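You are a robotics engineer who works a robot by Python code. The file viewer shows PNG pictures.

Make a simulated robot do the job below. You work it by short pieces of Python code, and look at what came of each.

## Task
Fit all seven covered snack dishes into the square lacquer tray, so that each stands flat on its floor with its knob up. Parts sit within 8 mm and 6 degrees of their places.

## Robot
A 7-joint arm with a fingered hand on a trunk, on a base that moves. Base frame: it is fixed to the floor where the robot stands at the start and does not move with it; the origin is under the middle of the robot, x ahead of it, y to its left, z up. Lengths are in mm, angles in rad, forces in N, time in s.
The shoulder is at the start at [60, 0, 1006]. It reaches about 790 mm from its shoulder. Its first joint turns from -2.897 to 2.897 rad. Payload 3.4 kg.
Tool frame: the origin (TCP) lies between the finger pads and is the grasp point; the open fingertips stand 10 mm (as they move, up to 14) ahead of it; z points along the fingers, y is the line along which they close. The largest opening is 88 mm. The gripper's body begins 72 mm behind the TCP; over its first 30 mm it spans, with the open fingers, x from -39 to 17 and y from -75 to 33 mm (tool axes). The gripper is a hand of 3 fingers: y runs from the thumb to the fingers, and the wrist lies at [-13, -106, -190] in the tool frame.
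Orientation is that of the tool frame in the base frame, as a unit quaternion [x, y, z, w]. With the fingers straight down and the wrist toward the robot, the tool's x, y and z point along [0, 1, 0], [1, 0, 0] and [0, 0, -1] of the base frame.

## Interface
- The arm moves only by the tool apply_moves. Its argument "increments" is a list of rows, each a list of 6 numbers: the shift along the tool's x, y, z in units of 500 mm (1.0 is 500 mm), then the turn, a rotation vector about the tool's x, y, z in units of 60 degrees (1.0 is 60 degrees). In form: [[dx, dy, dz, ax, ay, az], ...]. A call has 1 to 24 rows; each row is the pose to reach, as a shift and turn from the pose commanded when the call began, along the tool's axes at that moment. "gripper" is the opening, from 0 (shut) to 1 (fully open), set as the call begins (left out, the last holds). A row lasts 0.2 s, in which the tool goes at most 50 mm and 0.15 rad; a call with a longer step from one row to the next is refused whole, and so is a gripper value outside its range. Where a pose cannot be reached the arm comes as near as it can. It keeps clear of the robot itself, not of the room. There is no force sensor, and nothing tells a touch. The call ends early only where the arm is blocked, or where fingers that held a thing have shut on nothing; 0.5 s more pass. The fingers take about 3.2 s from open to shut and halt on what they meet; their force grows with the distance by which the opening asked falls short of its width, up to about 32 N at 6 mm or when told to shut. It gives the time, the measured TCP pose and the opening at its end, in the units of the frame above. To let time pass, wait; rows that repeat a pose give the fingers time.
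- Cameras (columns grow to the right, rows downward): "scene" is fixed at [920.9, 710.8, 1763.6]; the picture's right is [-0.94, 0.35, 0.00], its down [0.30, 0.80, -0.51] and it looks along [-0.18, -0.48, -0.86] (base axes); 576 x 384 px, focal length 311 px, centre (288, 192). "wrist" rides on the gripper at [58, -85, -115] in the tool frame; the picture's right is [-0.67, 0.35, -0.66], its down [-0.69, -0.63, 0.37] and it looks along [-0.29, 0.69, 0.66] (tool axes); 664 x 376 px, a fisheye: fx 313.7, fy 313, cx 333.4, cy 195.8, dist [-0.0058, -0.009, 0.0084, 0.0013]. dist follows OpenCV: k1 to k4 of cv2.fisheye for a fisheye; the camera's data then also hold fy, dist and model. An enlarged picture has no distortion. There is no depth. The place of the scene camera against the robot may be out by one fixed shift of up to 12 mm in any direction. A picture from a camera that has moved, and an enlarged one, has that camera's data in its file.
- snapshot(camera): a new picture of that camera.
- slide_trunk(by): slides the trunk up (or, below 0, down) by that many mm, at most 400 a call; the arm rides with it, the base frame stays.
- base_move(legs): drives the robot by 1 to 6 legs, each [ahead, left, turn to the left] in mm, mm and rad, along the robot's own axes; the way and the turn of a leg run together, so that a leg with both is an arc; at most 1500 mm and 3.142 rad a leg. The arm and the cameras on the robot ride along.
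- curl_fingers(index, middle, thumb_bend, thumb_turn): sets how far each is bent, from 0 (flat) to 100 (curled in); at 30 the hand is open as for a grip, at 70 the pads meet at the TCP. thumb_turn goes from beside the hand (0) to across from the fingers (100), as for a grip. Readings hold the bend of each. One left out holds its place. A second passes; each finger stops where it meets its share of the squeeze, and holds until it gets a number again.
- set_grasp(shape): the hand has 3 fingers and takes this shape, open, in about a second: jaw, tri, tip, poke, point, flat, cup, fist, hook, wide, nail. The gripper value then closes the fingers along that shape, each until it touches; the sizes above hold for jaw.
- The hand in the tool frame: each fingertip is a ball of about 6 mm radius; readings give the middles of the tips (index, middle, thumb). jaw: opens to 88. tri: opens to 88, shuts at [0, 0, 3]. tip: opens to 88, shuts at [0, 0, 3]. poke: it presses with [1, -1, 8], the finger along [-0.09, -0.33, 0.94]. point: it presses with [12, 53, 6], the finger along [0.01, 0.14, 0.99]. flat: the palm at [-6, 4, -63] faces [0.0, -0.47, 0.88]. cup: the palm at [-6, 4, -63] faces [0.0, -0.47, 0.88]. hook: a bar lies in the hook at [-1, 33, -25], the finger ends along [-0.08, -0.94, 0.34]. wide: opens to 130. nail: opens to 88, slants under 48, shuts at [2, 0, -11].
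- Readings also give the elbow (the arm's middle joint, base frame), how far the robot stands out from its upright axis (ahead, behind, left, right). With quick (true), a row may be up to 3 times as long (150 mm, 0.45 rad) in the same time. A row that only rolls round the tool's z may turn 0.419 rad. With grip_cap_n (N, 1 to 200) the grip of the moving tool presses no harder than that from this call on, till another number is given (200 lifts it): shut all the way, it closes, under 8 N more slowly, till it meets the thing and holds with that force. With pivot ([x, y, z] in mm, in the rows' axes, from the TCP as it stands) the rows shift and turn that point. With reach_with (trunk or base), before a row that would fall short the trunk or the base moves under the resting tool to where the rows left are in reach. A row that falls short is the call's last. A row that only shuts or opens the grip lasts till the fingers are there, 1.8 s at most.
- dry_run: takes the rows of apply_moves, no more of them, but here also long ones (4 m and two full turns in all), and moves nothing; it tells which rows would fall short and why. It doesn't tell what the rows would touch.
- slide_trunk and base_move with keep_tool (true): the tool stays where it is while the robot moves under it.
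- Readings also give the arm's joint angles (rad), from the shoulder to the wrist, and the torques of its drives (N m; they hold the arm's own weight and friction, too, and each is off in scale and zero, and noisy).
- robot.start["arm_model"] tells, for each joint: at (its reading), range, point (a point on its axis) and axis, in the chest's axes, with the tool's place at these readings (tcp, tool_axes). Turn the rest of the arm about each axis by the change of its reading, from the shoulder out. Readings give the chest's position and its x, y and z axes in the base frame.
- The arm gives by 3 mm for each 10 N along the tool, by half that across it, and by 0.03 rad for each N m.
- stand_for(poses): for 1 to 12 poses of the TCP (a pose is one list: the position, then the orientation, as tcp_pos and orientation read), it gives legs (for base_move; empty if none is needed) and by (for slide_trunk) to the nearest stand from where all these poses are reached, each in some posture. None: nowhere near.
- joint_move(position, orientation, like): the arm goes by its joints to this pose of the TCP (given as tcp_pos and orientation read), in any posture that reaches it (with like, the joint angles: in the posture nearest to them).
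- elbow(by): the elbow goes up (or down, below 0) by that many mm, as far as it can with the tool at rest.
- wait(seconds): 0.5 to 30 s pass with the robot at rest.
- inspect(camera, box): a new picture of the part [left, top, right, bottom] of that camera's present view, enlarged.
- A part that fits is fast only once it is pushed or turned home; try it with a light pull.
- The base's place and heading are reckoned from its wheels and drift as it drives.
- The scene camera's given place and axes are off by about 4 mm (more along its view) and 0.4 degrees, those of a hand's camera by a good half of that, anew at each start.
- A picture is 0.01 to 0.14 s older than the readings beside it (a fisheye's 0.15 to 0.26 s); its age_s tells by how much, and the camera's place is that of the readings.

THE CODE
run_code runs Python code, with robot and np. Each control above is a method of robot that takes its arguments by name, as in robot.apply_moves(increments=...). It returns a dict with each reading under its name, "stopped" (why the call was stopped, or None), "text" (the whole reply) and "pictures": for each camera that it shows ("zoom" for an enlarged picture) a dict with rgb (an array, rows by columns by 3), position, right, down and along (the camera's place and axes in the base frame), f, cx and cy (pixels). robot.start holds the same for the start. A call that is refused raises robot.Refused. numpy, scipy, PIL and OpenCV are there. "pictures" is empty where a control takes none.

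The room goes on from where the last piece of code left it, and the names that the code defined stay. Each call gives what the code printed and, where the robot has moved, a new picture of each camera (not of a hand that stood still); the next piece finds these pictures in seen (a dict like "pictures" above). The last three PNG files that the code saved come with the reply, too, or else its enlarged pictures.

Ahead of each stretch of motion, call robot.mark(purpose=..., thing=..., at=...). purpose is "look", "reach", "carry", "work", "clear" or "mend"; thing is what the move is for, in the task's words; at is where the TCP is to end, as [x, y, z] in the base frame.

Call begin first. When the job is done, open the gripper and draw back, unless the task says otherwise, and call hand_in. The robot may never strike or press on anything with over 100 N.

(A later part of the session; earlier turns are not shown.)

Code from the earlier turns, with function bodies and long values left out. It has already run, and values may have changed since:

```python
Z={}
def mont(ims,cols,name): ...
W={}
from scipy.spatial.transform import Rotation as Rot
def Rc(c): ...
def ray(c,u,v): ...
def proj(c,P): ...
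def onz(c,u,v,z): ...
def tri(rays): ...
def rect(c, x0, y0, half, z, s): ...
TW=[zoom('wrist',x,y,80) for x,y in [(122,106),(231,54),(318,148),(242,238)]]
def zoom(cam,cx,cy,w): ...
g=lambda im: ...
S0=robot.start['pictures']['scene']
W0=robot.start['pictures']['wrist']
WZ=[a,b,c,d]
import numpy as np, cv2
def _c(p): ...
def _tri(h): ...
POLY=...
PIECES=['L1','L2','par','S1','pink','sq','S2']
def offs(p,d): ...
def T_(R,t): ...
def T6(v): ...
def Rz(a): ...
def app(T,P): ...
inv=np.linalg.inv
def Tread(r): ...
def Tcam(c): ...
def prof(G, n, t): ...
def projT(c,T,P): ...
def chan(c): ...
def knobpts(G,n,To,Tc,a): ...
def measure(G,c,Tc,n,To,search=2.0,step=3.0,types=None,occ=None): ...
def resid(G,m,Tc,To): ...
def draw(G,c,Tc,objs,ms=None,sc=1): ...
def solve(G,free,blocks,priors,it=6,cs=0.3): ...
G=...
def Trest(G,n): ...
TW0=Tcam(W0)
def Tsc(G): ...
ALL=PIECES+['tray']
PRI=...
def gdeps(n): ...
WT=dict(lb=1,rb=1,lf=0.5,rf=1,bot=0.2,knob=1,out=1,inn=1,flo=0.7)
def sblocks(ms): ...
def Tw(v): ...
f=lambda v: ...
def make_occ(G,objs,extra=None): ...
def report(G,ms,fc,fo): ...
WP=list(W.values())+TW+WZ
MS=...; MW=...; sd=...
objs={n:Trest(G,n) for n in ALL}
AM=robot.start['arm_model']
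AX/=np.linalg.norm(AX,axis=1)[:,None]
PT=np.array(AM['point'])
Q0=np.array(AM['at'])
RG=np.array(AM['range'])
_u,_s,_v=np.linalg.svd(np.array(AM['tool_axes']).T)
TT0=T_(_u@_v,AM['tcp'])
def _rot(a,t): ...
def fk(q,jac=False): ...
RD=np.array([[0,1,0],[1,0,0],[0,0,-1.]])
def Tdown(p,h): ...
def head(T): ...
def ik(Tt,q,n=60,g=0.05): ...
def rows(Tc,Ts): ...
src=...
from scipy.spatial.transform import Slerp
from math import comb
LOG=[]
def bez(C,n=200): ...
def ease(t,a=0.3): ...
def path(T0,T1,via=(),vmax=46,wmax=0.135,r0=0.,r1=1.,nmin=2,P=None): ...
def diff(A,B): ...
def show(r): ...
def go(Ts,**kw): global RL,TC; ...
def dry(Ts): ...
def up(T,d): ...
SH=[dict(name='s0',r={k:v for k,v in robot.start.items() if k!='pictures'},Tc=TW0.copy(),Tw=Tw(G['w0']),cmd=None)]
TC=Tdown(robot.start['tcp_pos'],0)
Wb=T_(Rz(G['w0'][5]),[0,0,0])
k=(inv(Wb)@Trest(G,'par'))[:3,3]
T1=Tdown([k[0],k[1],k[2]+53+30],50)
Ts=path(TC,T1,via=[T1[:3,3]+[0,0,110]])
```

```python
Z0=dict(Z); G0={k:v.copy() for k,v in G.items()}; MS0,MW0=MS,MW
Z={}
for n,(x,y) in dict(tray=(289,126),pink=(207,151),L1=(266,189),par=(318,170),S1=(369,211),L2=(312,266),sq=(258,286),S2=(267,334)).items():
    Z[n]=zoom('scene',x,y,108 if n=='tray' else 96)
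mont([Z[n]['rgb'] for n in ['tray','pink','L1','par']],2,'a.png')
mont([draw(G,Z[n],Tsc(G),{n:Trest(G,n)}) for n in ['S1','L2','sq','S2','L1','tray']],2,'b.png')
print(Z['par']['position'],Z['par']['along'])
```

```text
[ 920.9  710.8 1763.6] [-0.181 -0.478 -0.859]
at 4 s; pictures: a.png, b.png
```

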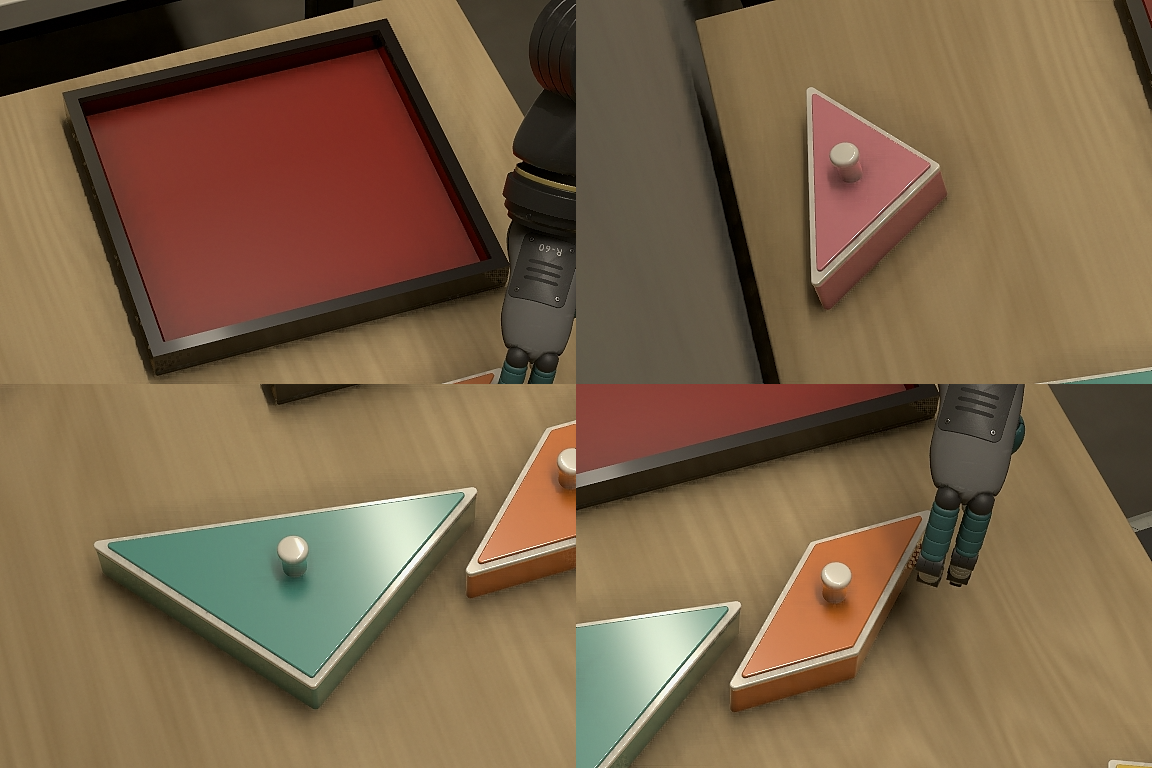

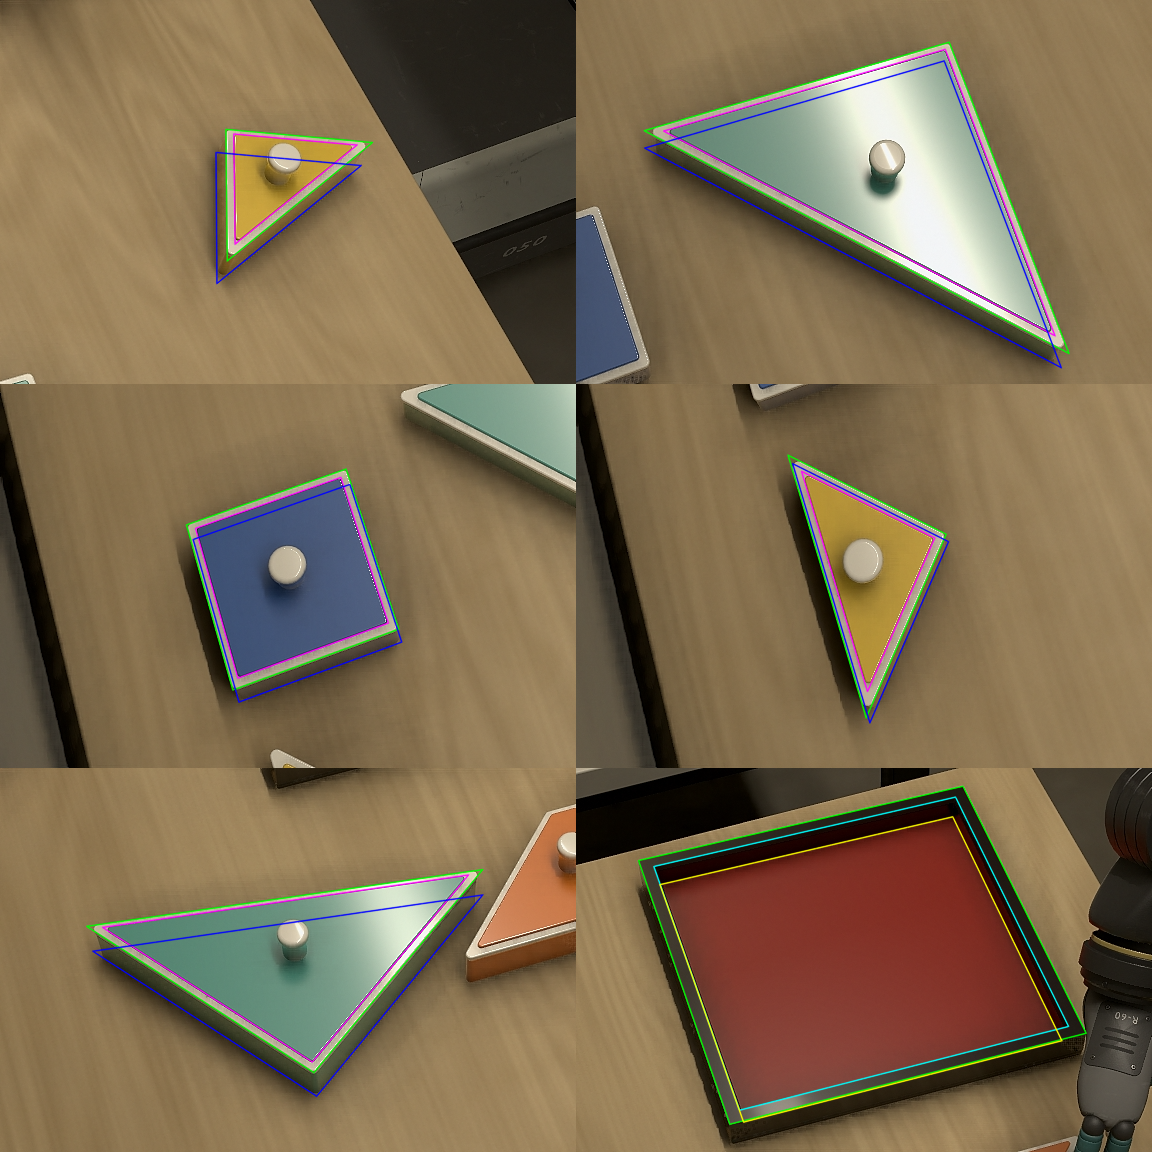

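```python
src=r'''
from matplotlib.path import Path as _P
'''
src=r'''
HANDPOLY=np.array([(305,218),(330,184),(362,158),(420,136),(472,144),(523,174),(560,208),(590,182),(900,120),(900,900),(480,900),(492,376),(490,340),(466,308),(456,286),(402,315),(367,329),(320,329),(278,312),(277,280),(288,255),(303,245)],np.float32)
HM=np.zeros((1400,1400),np.uint8); cv2.fillPoly(HM,[(HANDPOLY+300).astype(np.int32)],1)
def handocc(Tc):
    c=dict(W0); c.update(position=Tc[:3,3],right=Tc[:3,0],down=Tc[:3,1],along=Tc[:3,2])
    def f(Pw,cam):
        uv=np.clip(proj(c,Pw)+300,0,1399).astype(int); return HM[uv[:,1],uv[:,0]]>0
    return f
def armocc(r,Wb):
    T=Wb@Tread(r); A=lambda p:app(T,np.array([p],float))[0]; ft=r['fingertips']
    el=app(Wb,np.array([r['elbow']]))[0]; sh=app(Wb,np.array([r['chest position']])+[60,0,0])[0]
    caps=[(A(ft[0]),A([8,40,-40]),10),(A(ft[1]),A([-13,40,-40]),10),(A(ft[2]),A([0,-40,-45]),10),(A([0,-40,-45]),A([0,-25,-90]),20),(A([-3,35,-50]),A([-3,-30,-130]),28),(A([-3,-30,-130]),A([-13,-106,-190]),46),(A([-13,-106,-190]),el,50),(el,sh,55),(A([58,-85,-115]),A([30,-70,-150]),22)]
    def f(Pw,cam):
        hit=np.zeros(len(Pw),bool); d=cam-Pw; d/=np.linalg.norm(d,axis=1)[:,None]
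        for a,b,rad in caps:
            for s in np.linspace(0,1,12):
                v=a+s*(b-a)-Pw; t=np.maximum((v*d).sum(1),0); hit|=np.linalg.norm(v-t[:,None]*d,axis=1)<rad
        return hit
    return f
def wbox(l,t,r,b): return robot.inspect(camera='wrist',box=[l,t,r,b])['pictures']['zoom']
def wshots():
    return [wbox(60,0,600,376),wbox(150,0,340,190),wbox(330,0,520,190),wbox(150,186,340,376),wbox(320,186,510,376),wbox(240,170,400,330)]
def Twc(G,s): v=G['w_'+s['name']]; return T_(Rot.from_rotvec(np.radians(v[3:])).as_matrix()@s['T0'][:3,:3],s['T0'][:3,3]+v[:3])
def newshot(name,r=None):
    r=r or RL; P=wshots()
    s=dict(name=name,r={k:v for k,v in r.items() if k!='pictures'},Tc=Tcam(P[0]),pics=P,cmd=TC.copy())
    s['T0']=Wb@Tread(r)@HE; G['w_'+name]=np.zeros(6); return s
'''
open('lib5.py','w').write(src); exec(src)
HE0=inv(Tread(robot.start))@TW0; HE=HE0.copy()
def onzT(c,T,u,v,z):
    d=T[:3,:3]@[(u-c['cx'])/c['f'],(v-c['cy'])/c['f'],1]; return T[:3,3]+d*(z-T[2,3])/d[2]
G['p_par0']=G['p_par'].copy()
for m in MS0+MW0: m['pk']='p_par0' if m['n']=='par' else 'p_'+m['n']
G['p_par'][:2]=onzT(Z['par'],Tsc(G),836.5-576,574-384,G['zt'][0]+53)[:2]
for s in [2.5,1.5,1]:
    ms=measure(G,Z['par'],Tsc(G),'par',Trest(G,'par'),search=s,occ=make_occ(G,{n:Trest(G,n) for n in ALL},armocc(RL,Wb)))
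    solve(G,['p_par'],sblocks(ms),{},cs=0.25*s)
print(G['p_par'],G['p_par']-G['p_par0']); report(G,ms,lambda m:Tsc(G),lambda m:Trest(G,m['n']))
for m in ms: m['pk']='p_par'
MS0=MS0+ms
s1=newshot('s1'); print(diff(inv(Tread(RL))@s1['Tc'],HE0),HE0)
objs={n:Trest(G,n) for n in ALL}
mont([draw(G,c,Twc(G,s1),objs) for c in s1['pics']],3,'a.png')
```

```text
[620.94  160.494  42.551] [ 68.894 -17.616   0.344]

  par: bot 2(23)+0.32 | knob -1(17)+0.07 | lb 0(17)-0.05 1(31)-0.06 | lf 2(20)-0.08 3(25)+0.04 | rb 0(18)+0.01 1(35)+0.07 | rf 2(23)+0.02 | 
[-0.701  2.806 -0.934  0.015  0.172  0.072] [[  -0.67    -0.685   -0.286   58.9  ]
 [   0.347   -0.63     0.695  -86.8  ]
 [  -0.656    0.366    0.66  -114.7  ]
 [   0.       0.       0.       1.   ]]
at 4 s; pictures: a.png
```

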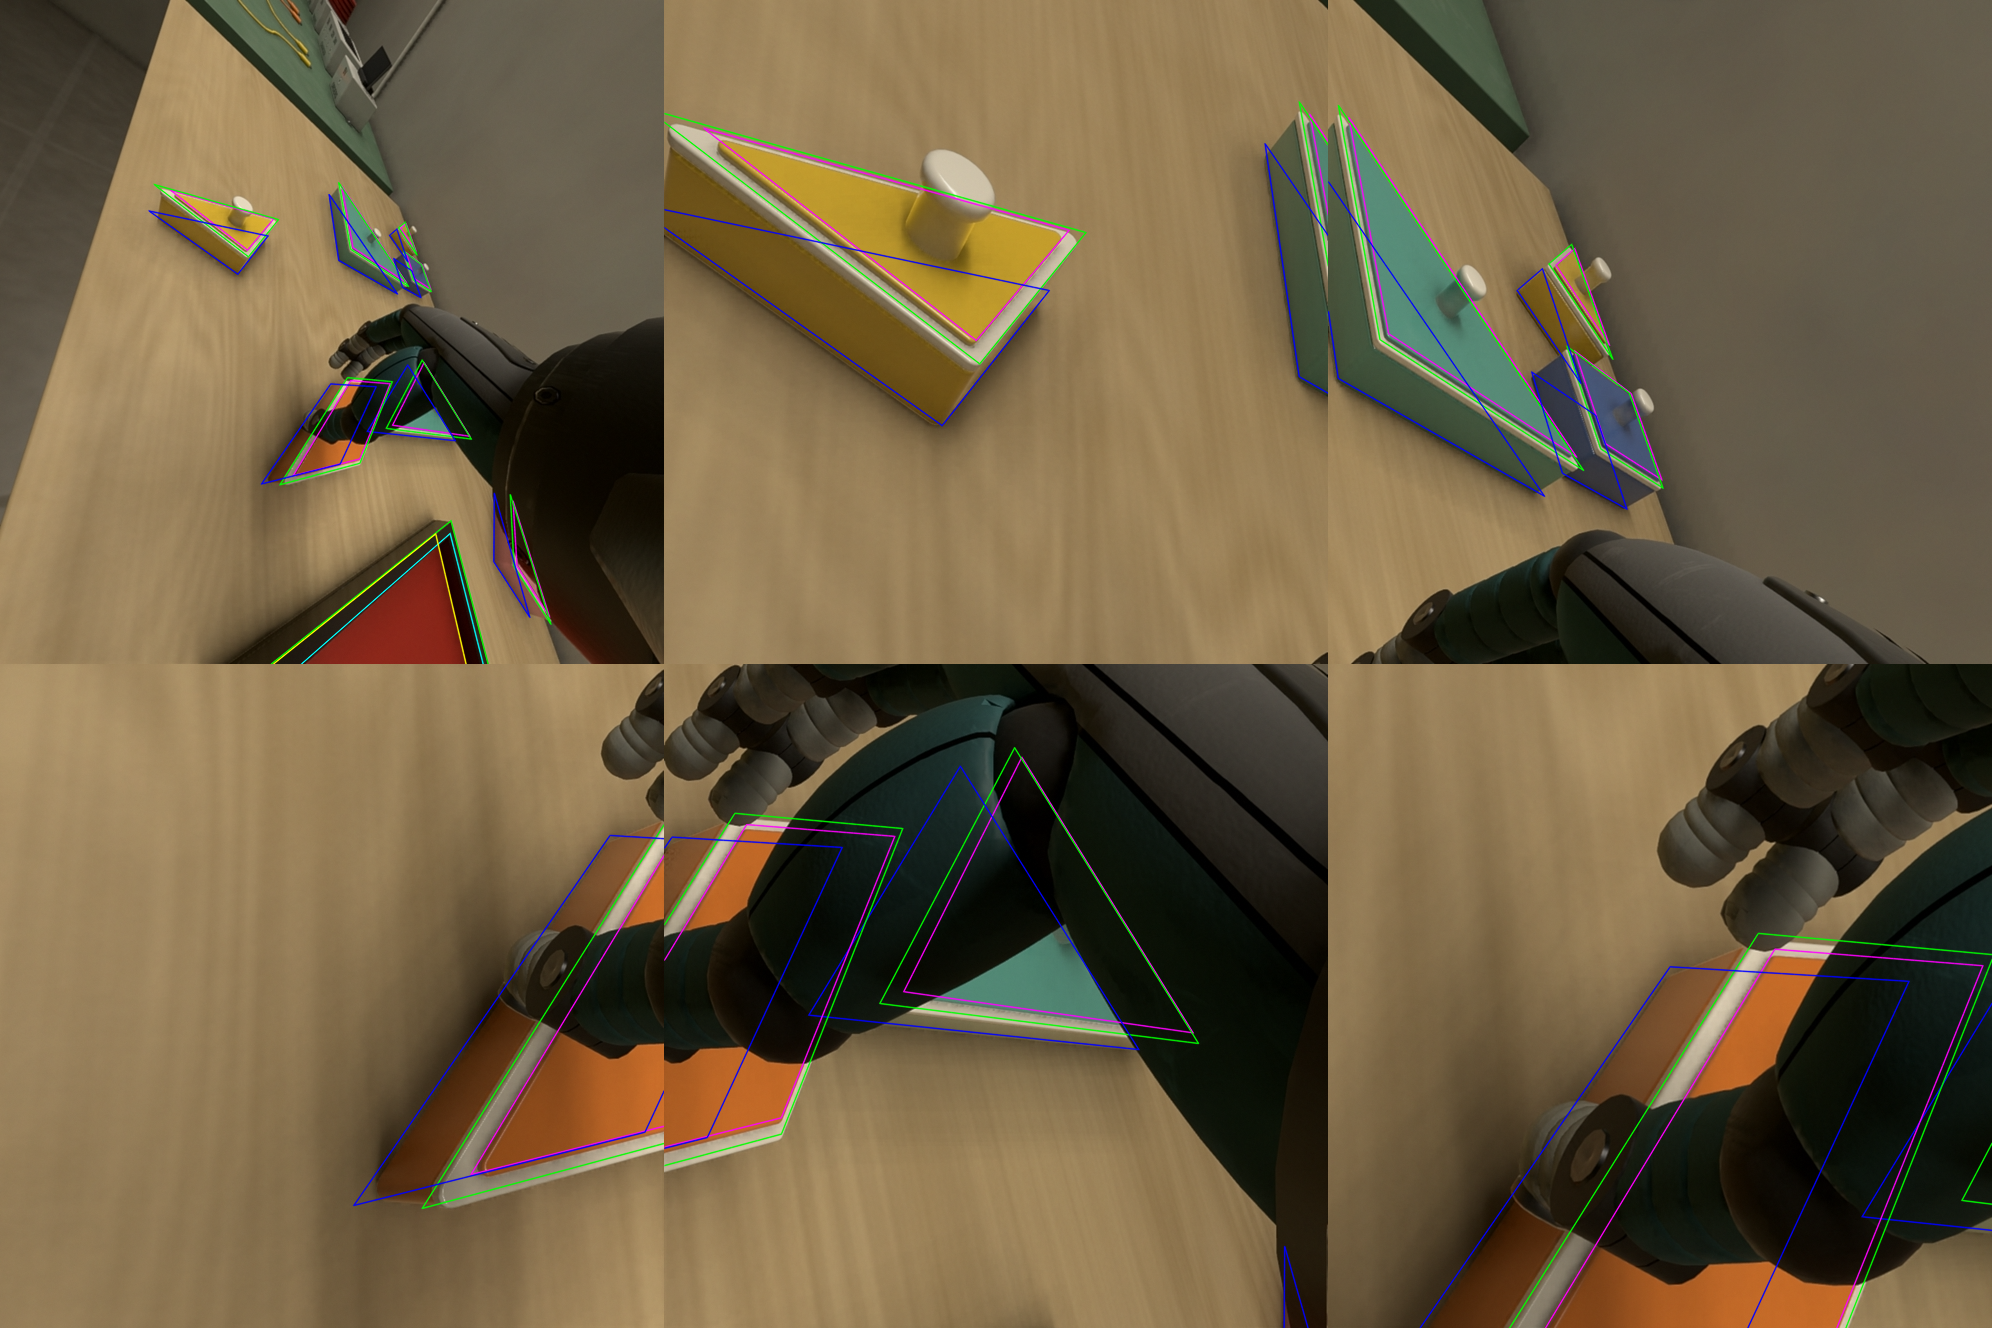

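```python
src=r'''
def Tp(G,k):
    p=G[k]
    if len(p)==6: return T_(Rot.from_rotvec(np.radians([p[3],p[4],0])).as_matrix()@Rz(p[5]),p[:3])
    return T_(Rz(p[2]),[p[0],p[1],G['zt'][0]+(G['tg'][4] if k.startswith('f_') else 0)])
def camT(G,m): return Tsc(G) if m.get('s') is None else Twc(G,m['s'])
def blocks(ms):
    return [(['sc' if m.get('s') is None else 'w_'+m['s']['name'],'zt',m['pk']]+gdeps(m['n'])+(['tg'] if m['pk'].startswith('f_') else []),(lambda G,m=m:resid(G,m,camT(G,m),Tp(G,m['pk']))),WT[m['t']]*(2. if m.get('s') is None else 1.)) for m in ms]
def OB(): return {n:Tp(G,k) for n,k in PK.items()}
def meas_w(s,names,search,**kw):
    Tc=Twc(G,s); ob=OB(); oc=make_occ(G,ob,handocc(Tc)); out=[]
    for c in s['pics']:
        for n in names:
            if c['f']/np.linalg.norm(ob[n][:3,3]-Tc[:3,3])<0.55: continue
            for m in measure(G,c,Tc,n,ob[n],search=search,occ=oc,**kw): m['s']=s; m['pk']=PK[n]; out.append(m)
    return out
def meas_s(pics,names,search,r=None,**kw):
    ob=OB(); oc=make_occ(G,ob,armocc(r or RL,Wb)); out=[]
    for c in pics:
        for n in names:
            for m in measure(G,c,Tsc(G),n,ob[n],search=search,occ=oc,**kw): m['pk']=PK[n]; out.append(m)
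    return out
def rep(ms): report(G,ms,lambda m:camT(G,m),lambda m:Tp(G,m['pk']))
def szoom(P,w=96):
    u=projT(S0,Tsc(G),np.array([P],float))[0]; return zoom('scene',u[0],u[1],w)
def fitcam(s,names,ss=(3,2,1.2,0.8)):
    for q in ss:
        ms=meas_w(s,names,q); sd=solve(G,['w_'+s['name']],blocks(ms),{'w_'+s['name']:(np.zeros(6),[3,3,3,.5,.5,.5])},cs=0.25*q)
    s['ms']=ms; print('cam corr',G['w_'+s['name']],'sd',sd['w_'+s['name']]); return ms
'''
open('lib6.py','w').write(src); exec(src)
PK={n:'p_'+n for n in ALL}
s0=SH[0]; s0['T0']=TW0.copy(); G['w_s0']=G['w0'].copy()
for m in MW0: m['s']=s0
s0['ms']=MW0
ms=fitcam(s1,ALL); rep(ms); SH.append(s1)
for it in range(2):
    sd=solve(G,['w_s0','w_s1','sc','zt','pg','tg','kg','p_par0']+['p_'+n for n in ALL]+['g_'+n for n in PIECES],blocks(MS0+MW0+s1['ms']),PRI,cs=0.2)
    s1['ms']=meas_w(s1,ALL,0.8)
for k in sd: print(k,G[k],sd[k])
rep(s1['ms'])
mont([draw(G,c,Twc(G,s1),OB(),s1['ms']) for c in [s1['pics'][i] for i in (0,1,3,5)]],2,'a.png')
for s in SH:
    r=s['r']; Tch=T_(np.array(r['chest axes']).T,r['chest position']); Tf=Tch@fk(r['joint angles'])
    print(s['name'],'fk-read',diff(Tf,Tread(r)),'cam in read',(inv(Tread(r))@s['Tc'])[:3,3],'cam in fk',(inv(Tf)@s['Tc'])[:3,3],'world-camdata',diff(Twc(G,s),s['Tc']))
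c=s1['pics'][5]
print(projT(c,inv(Tread(RL))@s1['Tc'],np.array(RL['fingertips'])),projT(c,T_(HE0[:3,:3],[58,-85,-115]),np.array(RL['fingertips'])),c['f'])
```

```text
cam corr [ 0.27   1.112  0.295  0.104 -0.007 -0.053] sd [0.208 0.19  0.131 0.024 0.028 0.028]

  L1: lf 1(60)+0.49 | rf 1(72)-0.38 | 
  L2: bot 0(53)-0.34 2(29)-0.65 | knob -1(17)+0.21 | lf 0(47)-0.05 2(67)-0.08 | rf 0(51)+0.25 2(83)+0.04 | 
  S1: bot 2(27)-0.44 | knob -1(34)+0.12 | lb 1(36)+0.31 | lf 0(38)+0.01 2(38)-0.01 | rb 1(50)+0.01 | rf 2(46)+0.21 | 
  S2: bot 0(3)-1.08 | knob -1(16)+0.11 | lf 0(19)-0.03 2(19)+0.02 | rf 0(23)+0.23 | 
  par: bot 3(4)+0.54 | lb 0(43)+0.12 1(4)+0.13 | lf 3(19)+0.05 | rb 0(50)+0.02 1(9)+0.02 | rf 3(25)+0.04 | 
  sq: bot 0(21)-0.19 3(7)-0.54 | knob -1(17)+0.29 | lf 0(21)-0.05 3(21)-0.06 | rf 0(23)+0.07 3(23)-0.02 | 
  tray: flo 1(32)-0.21 | inn 2(60)-0.02 | out 1(37)+0.06 | 
w_s0 [-6.881  9.892  7.746 -0.021 -0.131 -0.196] [1.693 2.329 1.647 0.032 0.043 0.015]
w_s1 [ 0.468  1.27   0.444  0.119 -0.007 -0.055] [1.349 1.555 2.012 0.04  0.05  0.035]
sc [ 0.278 -0.368] [0.032 0.035]
zt [807.094] [2.45]
pg [-4.719 -0.842  2.383 -4.752  1.658 -1.011  2.776 -0.627] [0.106 0.112 0.187 0.118 0.224 0.14  0.224 0.324]
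tg [13.035 25.209  3.231  0.924  7.521] [0.381 0.372 0.342 0.359 0.398]
kg [ 6.302  2.382 20.068] [0.362 0.381 0.295]
p_par0 [552.167 178.317  42.214] [1.113 1.465 0.07 ]
p_L1 [793.677 159.713  78.816] [0.652 1.485 0.045]
p_L2 [ 742.178  463.522 -139.053] [0.749 0.808 0.05 ]
p_par [621.061 160.717  42.561] [0.969 1.517 0.1  ]
p_S1 [507.53  354.804 -71.826] [1.207 1.044 0.156]
p_pink [956.277 -89.535 168.726] [0.588 2.145 0.084]
p_sq [926.1   469.178  -1.089] [0.583 0.788 0.176]
p_S2 [942.232 596.448 179.547] [0.591 0.587 0.15 ]
p_tray [ 621.253 -100.158   -3.124] [0.977 2.174 0.027]
g_L1 [-0.003 30.896] [0.04  0.301]
g_L2 [-0.011 30.764] [0.04  0.311]
g_par [-0.025 30.951] [0.036 0.337]
g_S1 [ 0.009 30.838] [0.045 0.36 ]
g_pink [ 0.018 29.197] [0.04  0.346]
g_sq [ 0.007 30.732] [0.042 0.327]
g_S2 [ 0.006 30.548] [0.044 0.372]

  L1: lf 1(60)+0.52 | rf 1(72)-0.28 | 
  L2: bot 0(53)-0.26 2(38)-0.62 | knob -1(17)+0.11 | lf 0(47)-0.05 2(67)-0.03 | rf 0(51)+0.14 2(83)+0.01 | 
  S1: bot 2(34)-0.67 | knob -1(34)+0.08 | lb 1(36)+0.27 | lf 0(38)-0.03 2(38)-0.01 | rb 1(48)-0.01 | rf 2(46)+0.14 | 
  S2: bot 0(16)-0.95 | knob -1(16)+0.03 | lf 0(19)-0.04 2(19)+0.09 | rf 0(23)+0.05 | 
  par: bot 3(4)+0.50 | lb 0(43)+0.12 1(4)+0.11 | lf 3(19)+0.05 | rb 0(50)+0.01 1(9)+0.01 | rf 3(25)+0.03 | 
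  sq: bot 0(21)-0.10 3(6)-0.39 | knob -1(17)+0.11 | lf 0(21)+0.04 3(21)+0.07 | rf 0(23)+0.04 3(23)-0.04 | 
  tray: flo 1(32)-0.18 | inn 2(60)-0.03 | out 1(37)+0.04 | 
s0 fk-read [ 0.137 -1.787 -1.357  0.075 -0.007 -0.052] cam in read [  58.9  -86.8 -114.7] cam in fk [  60.76   -86.977 -115.989] world-camdata [-6.881  9.892  7.746 -0.021 -0.131 -0.196]
s1 fk-read [ 1.042 -0.915 -0.386  0.024 -0.006 -0.053] cam in read [  58.199  -83.994 -115.634] cam in fk [  59.528  -83.972 -116.046] world-camdata [-7.948  8.773  7.103  0.02  -0.148 -0.179]
[[354.345 190.977]
 [430.27  244.898]
 [231.654 505.956]] [[356.675 183.658]
 [432.231 237.898]
 [234.356 496.101]] 1187.1
at 4 s; pictures: a.png
```

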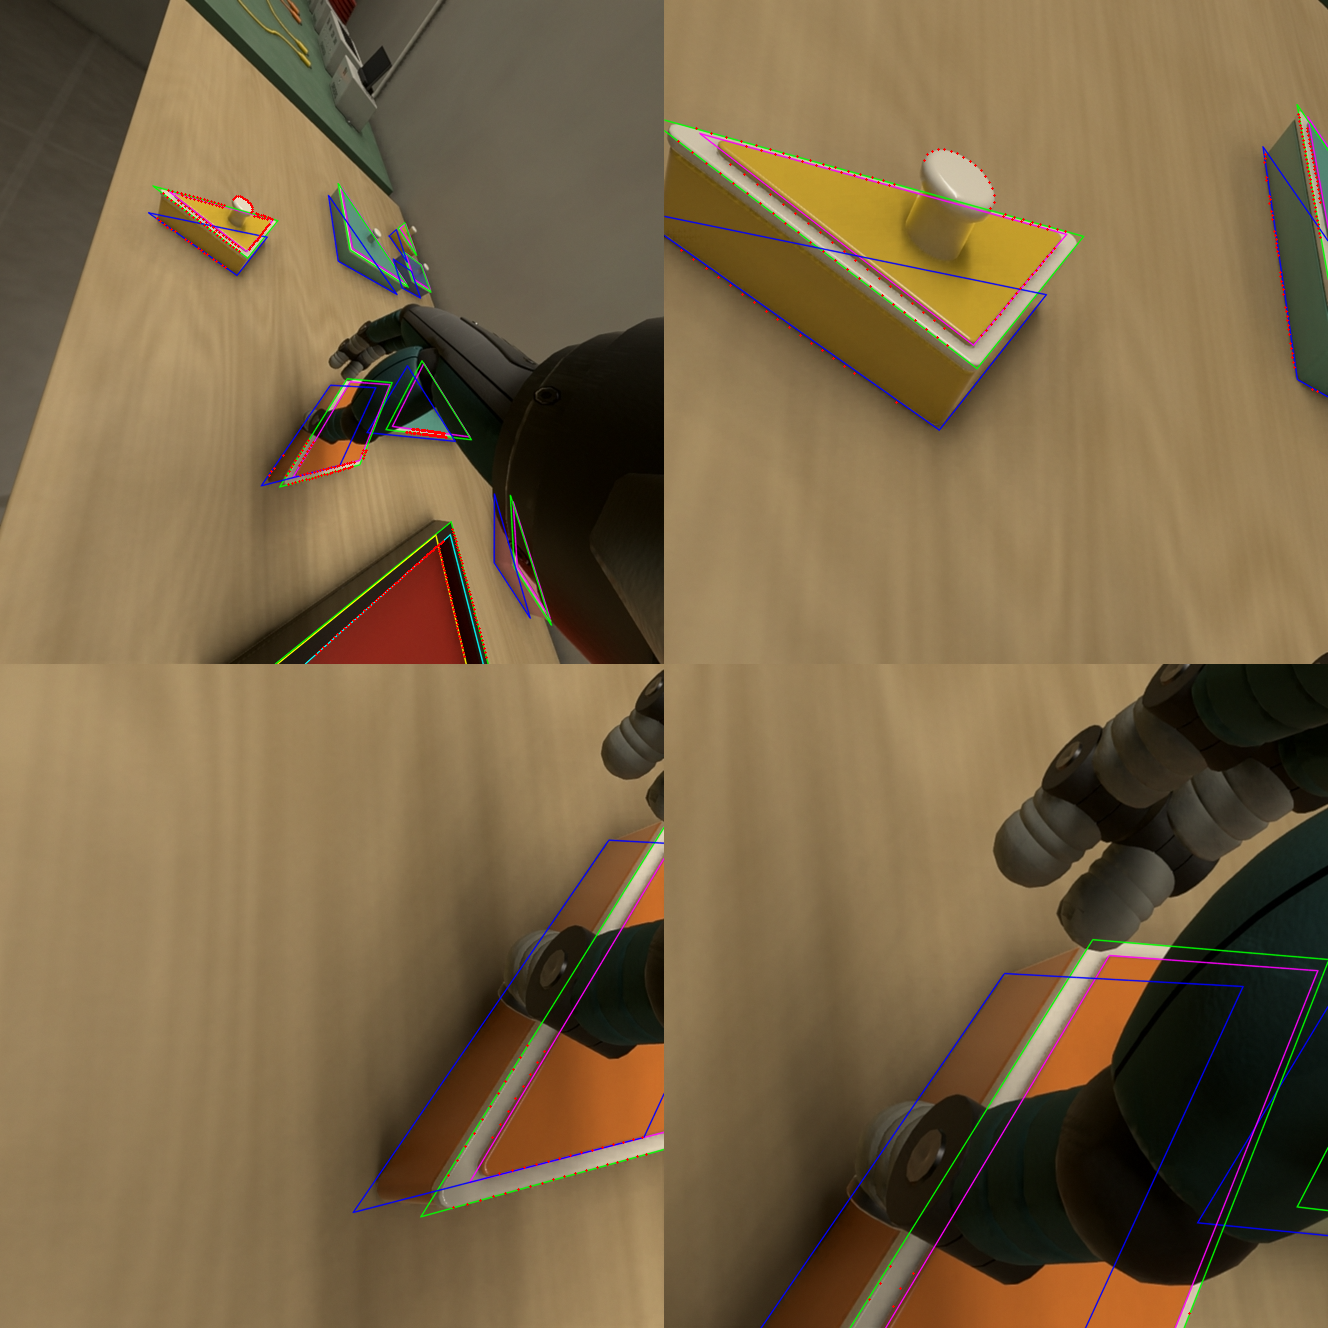

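```python
HE=T_(Rot.from_matrix([(inv(Tread(s['r']))@s['Tc'])[:3,:3] for s in SH]).mean().as_matrix(),[59.2,-85,-114.5])
Wb=T_(Rz(-0.19),[0,0,0]); Wb[:3,3]=np.mean([(Twc(G,s)@inv(HE))[:3,3]-Wb[:3,:3]@(s['Tc']@inv(T_(HE[:3,:3],[58,-85,-115])))[:3,3] for s in SH],0)
def tcpw(s): return Twc(G,s)@inv(HE)
for s in SH: print(diff(inv(Wb)@tcpw(s),Tread(s['r'])), None if s['cmd'] is None else diff(inv(Wb)@tcpw(s),s['cmd']))
k=(inv(Wb)@Trest(G,'par'))[:3,3]; print(k)
KN=np.array([-2,-1,0.])
T1=Tdown([k[0],k[1],k[2]+30.8+14.5],48); T1[:3,3]-=T1[:3,:3]@KN
Ts=path(TC,T1,via=[T1[:3,3]+[0,0,42],T1[:3,3]+[0,0,36]],vmax=22)
print(np.array([T[:3,3] for T in Ts]))
if dry(Ts):
    robot.mark(purpose='reach',thing='orange parallelogram snack dish',at=T1[:3,3].tolist())
    r=go(Ts)
    s2=newshot('s2'); ms=fitcam(s2,ALL); rep(ms); SH.append(s2)
    print('act-cmd',diff(inv(Wb)@tcpw(s2),TC),'piece in tool',(inv(tcpw(s2))@Trest(G,'par'))[:3,3])
    z=szoom(Trest(G,'par')[:3,3]+[0,0,40])
    mont([draw(G,c,Twc(G,s2),OB(),s2['ms']) for c in [s2['pics'][0]]]+[s2['pics'][5]['rgb'],draw(G,z,Tsc(G),OB())],2,'a.png')
```

```text
[-1.201  0.82   0.094 -0.108 -0.139  0.03 ] None
[-0.179  0.897  0.241  0.07  -0.077 -0.025] [ 0.321  0.756 -0.957 -0.009 -0.293 -0.011]
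[627.226 153.183 798.923]
[[561.251 169.503 882.648]
 [575.512 166.387 883.233]
 [595.441 162.032 883.189]
 [615.019 157.754 879.649]
 [625.688 155.422 863.673]
 [626.402 155.266 849.093]
 [626.409 155.265 844.223]]
7 every row is in reach
t 6.2 stopped None tcp [627.7, 154.6, 844.2] read-cmd [ 1.29 -0.66 -0.02 -0.17  0.19 -0.09] grip 36.0 tips [[4.9, 23.1, 3.7], [-9.3, 24.8, 2.5], [0.2, -25.4, 2.7]]
   q [0.106, 0.906, 0.401, 1.185, 0.202, 0.618, -0.901] tau [-0.12, -19.51, 2.36, -3.2, 0.4, -0.47, -0.04] chest [0.7, 0.2, 1004.5] elbow [286.7, -15.2, 1142.1]
cam corr [ 1.139  0.252  0.288  0.131 -0.128  0.217] sd [0.206 0.134 0.138 0.024 0.032 0.022]

  L1: lf 1(4)+0.49 | rf 1(16)-0.31 | 
  L2: bot 0(52)-0.44 2(30)-0.70 | knob -1(17)+0.16 | lf 0(51)-0.09 2(24)-0.11 | rf 0(55)+0.18 2(24)-0.07 | 
  S1: bot 0(17)-0.18 2(2)-0.25 | knob -1(17)+0.13 | lf 0(19)+0.08 2(19)+0.04 | rf 0(23)+0.01 2(19)+0.09 | 
  S2: bot 0(10)-0.91 | knob -1(16)+0.04 | lb 2(19)+0.07 | lf 0(19)-0.06 | rb 2(23)+0.02 | rf 0(23)+0.10 | 
  par: lb 0(40)+0.14 2(9)+0.01 | lf 3(77)+0.11 | rb 0(46)-0.04 1(2)+0.04 2(15)-0.06 | 
  sq: bot 0(24)-0.26 | knob -1(17)+0.13 | lf 0(21)+0.01 3(21)+0.04 | rf 0(23)+0.12 3(23)-0.01 | 
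  tray: flo 1(21)-0.03 | inn 2(34)-0.01 | out 1(27)+0.06 | 
act-cmd [ 2.596  0.235  0.542 -0.042  0.062  0.125] piece in tool [-0.236 -2.854 45.846]
at 6 s; pictures: scene, wrist, a.png
```

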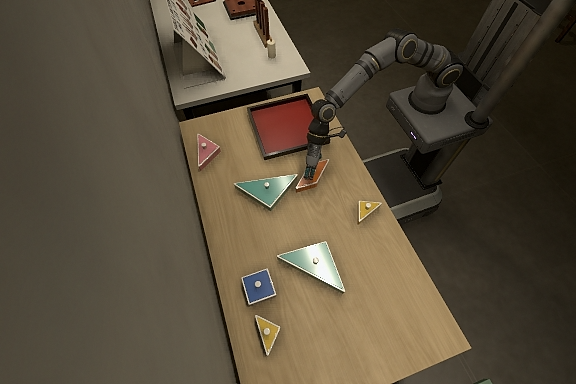

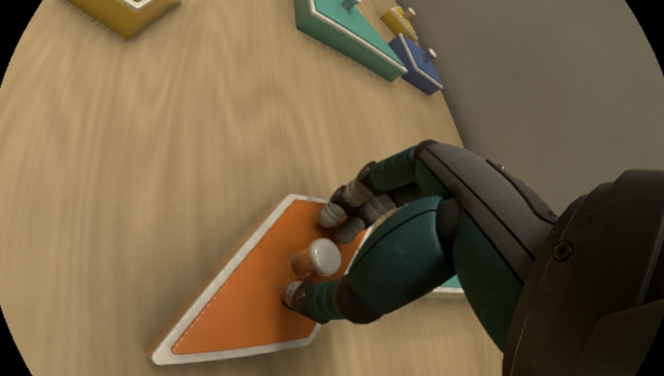

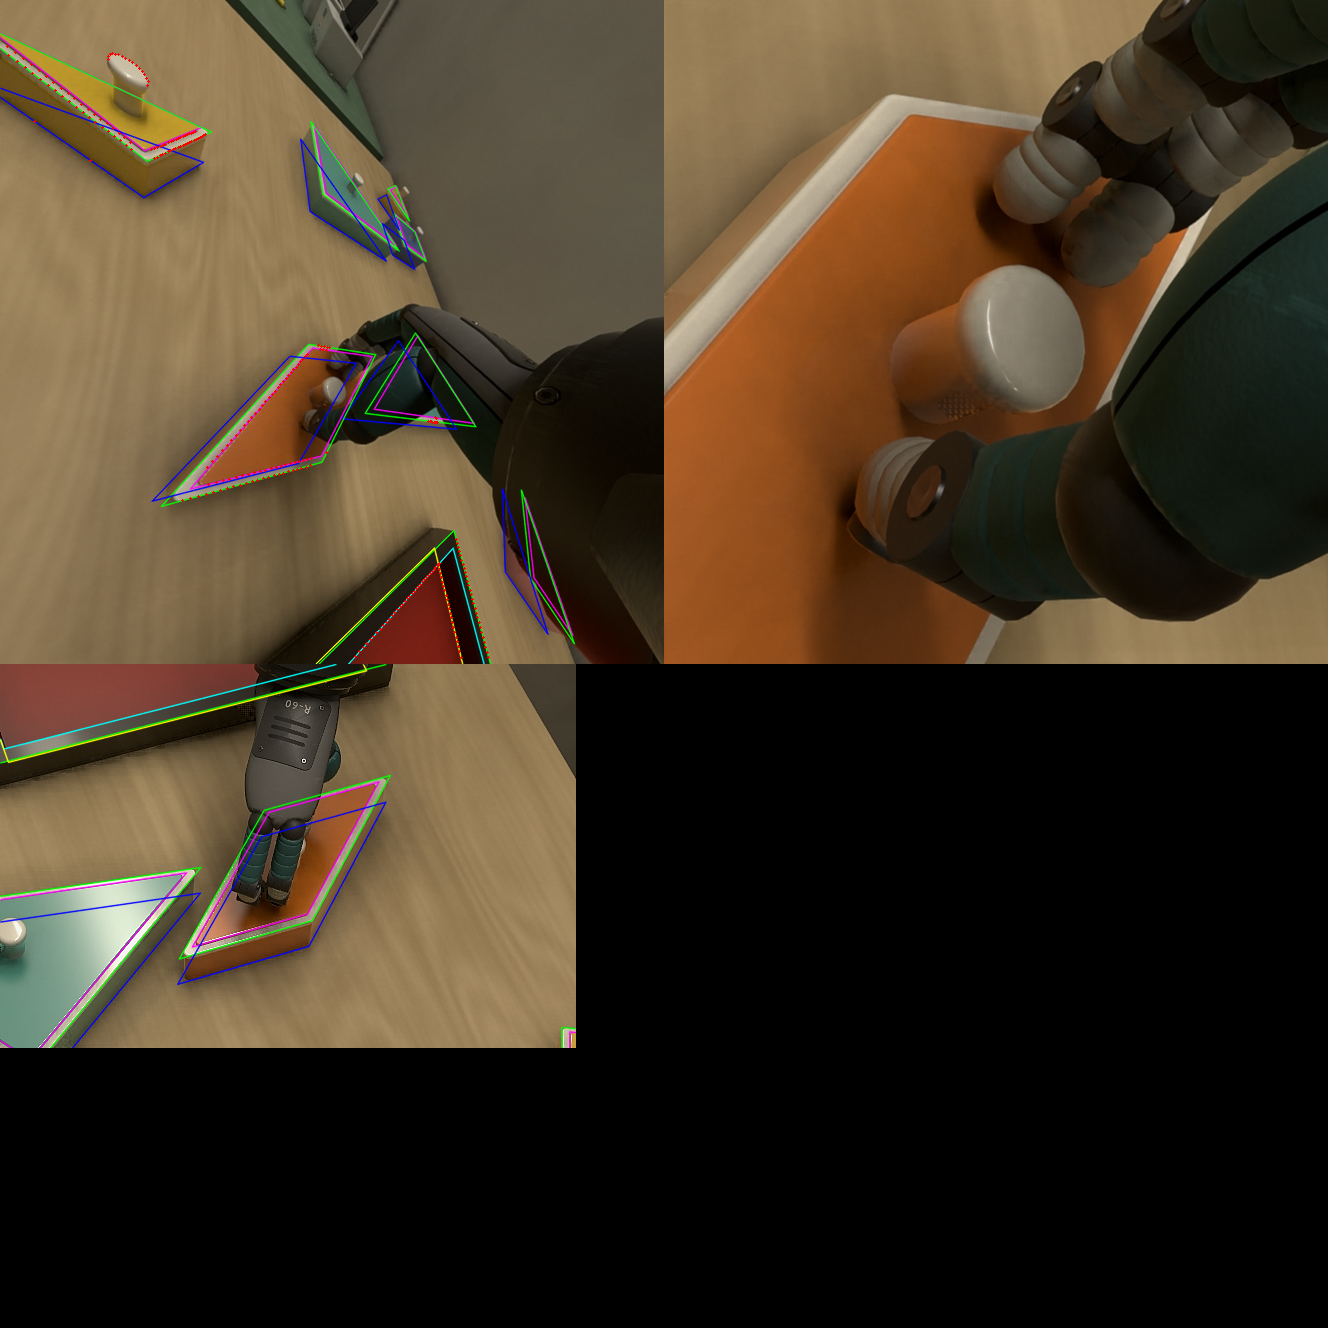

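```python
src=r'''
def to6(T):
    z=T[:3,2]; ax=np.cross([0,0,1],z); rv=ax/(np.linalg.norm(ax)+1e-12)*np.arcsin(np.linalg.norm(ax))
    R=Rot.from_rotvec(rv).as_matrix().T@T[:3,:3]
    return np.r_[T[:3,3],np.degrees(rv[:2]),np.degrees(np.arctan2(R[1,0],R[0,0]))]
def held(n,Tin,ss=(3,2,1.2,0.8),pic=True,verbose=True):
    """fit the wrist camera and the pose of the held dish n; Tin: guess of dish in tool"""
    s=newshot('s%d'%len(SH)); SH.append(s); key='h_%s_%s'%(n,s['name']); PK[n]=key; wk='w_'+s['name']
    G[key]=to6(tcpw(s)@Tin); oth=[m for m in ALL if m!=n]
    fitcam(s,oth,ss=(3,2,1.2)); G[key]=to6(tcpw(s)@Tin); p0=G[key].copy()
    s['z']=szoom(G[key][:3]+[0,0,25])
    for q in ss:
        mw=meas_w(s,oth,0.8)+meas_w(s,[n],q,step=2.); mz=meas_s([s['z']],[n],q)
        sd=solve(G,[wk,key],blocks(mw+mz),{wk:(np.zeros(6),[3,3,3,.5,.5,.5]),key:(p0,[4,4,4,3,3,3])},cs=0.25*q)
    s['ms']=mw; s['mz']=mz; s['To']=Tp(G,key); s['Tin']=inv(tcpw(s))@s['To']
    if verbose: rep(mw); rep(mz)
    print('dish',G[key],'sd',sd[key].round(2)); print('act-cmd',diff(inv(Wb)@tcpw(s),TC),'knob in tool',app(s['Tin'],np.array([[0,0,42.]]))[0],'change in hand',diff(s['Tin'],Tin))
    if pic: mont([draw(G,s['pics'][0],Twc(G,s),OB(),mw),s['pics'][5]['rgb'],draw(G,s['z'],Tsc(G),{n:s['To']},mz),s['z']['rgb']],2,'a.png')
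    return s
'''
open('lib7.py','w').write(src); exec(src)
T1=TC@T_(np.eye(3),[1.7,-1.8,0.3])
r=go([T1,T1,T1,T1,T1],gripper=0.0,grip_cap_n=16)
Tin=T_(np.eye(3),[-1.7,1.8,-0.3])@inv(tcpw(s2))@Trest(G,'par')
s=held('par',Tin)
```

```text
t 7.9 stopped None tcp [625.5, 154.4, 844.3] read-cmd [ 1.56 -0.66  0.38 -0.17  0.19 -0.09] grip 6.9 tips [[5.4, 9.5, 3.7], [-8.6, 7.2, 4.0], [0.4, -14.2, 2.3]]
   q [0.113, 0.892, 0.407, 1.21, 0.206, 0.607, -0.906] tau [-0.23, -17.82, 2.04, -3.34, 0.28, -0.2, -0.08] chest [0.8, 0.2, 1004.5] elbow [282.4, -11.8, 1144.7]
cam corr [ 0.042  0.238 -0.118  0.128 -0.085  0.069] sd [0.294 0.334 0.144 0.033 0.041 0.036]

  L1: rf 1(10)-0.34 | 
  L2: bot 0(53)-0.43 2(31)-0.71 | knob -1(17)+0.14 | lf 0(51)-0.10 2(25)-0.08 | rf 0(55)+0.18 2(25)-0.05 | 
  S1: bot 0(19)-0.17 2(4)-0.29 | knob -1(17)+0.13 | lf 0(19)+0.08 2(19)+0.04 | rf 0(23)-0.01 2(20)+0.09 | 
  S2: bot 0(12)-0.91 | knob -1(16)+0.04 | lb 2(19)+0.06 | lf 0(19)-0.05 | rb 2(23)+0.00 | rf 0(23)+0.10 | 
  par: lb 0(58)+0.14 2(6)+0.05 | lf 3(120)+0.06 | rb 0(70)-0.02 1(3)+0.18 2(18)-0.01 | 
  sq: bot 0(24)-0.30 | knob -1(16)+0.14 | lf 0(21)-0.01 3(21)+0.03 | rf 0(23)+0.11 3(23)-0.01 | 
  tray: flo 1(22)-0.05 | inn 2(35)+0.02 | out 1(28)+0.07 | 

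  par: bot 2(23)+0.46 | lb 0(6)-0.03 1(16)-0.02 | lf 2(20)-0.00 3(31)+0.05 | rb 0(9)+0.02 1(21)+0.12 | rf 2(23)+0.03 | 
dish [621.923 161.201 807.26    0.129   0.161  42.509] sd [0.37 0.3  0.33 0.63 0.58 0.17]
act-cmd [ 1.648  0.009  0.469 -0.054  0.094 -0.035] knob in tool [-2.947  0.644  3.301] change in hand [-0.885  1.765 -0.245 -0.018  0.19  -0.109]
at 8 s; pictures: scene, wrist, a.png
```

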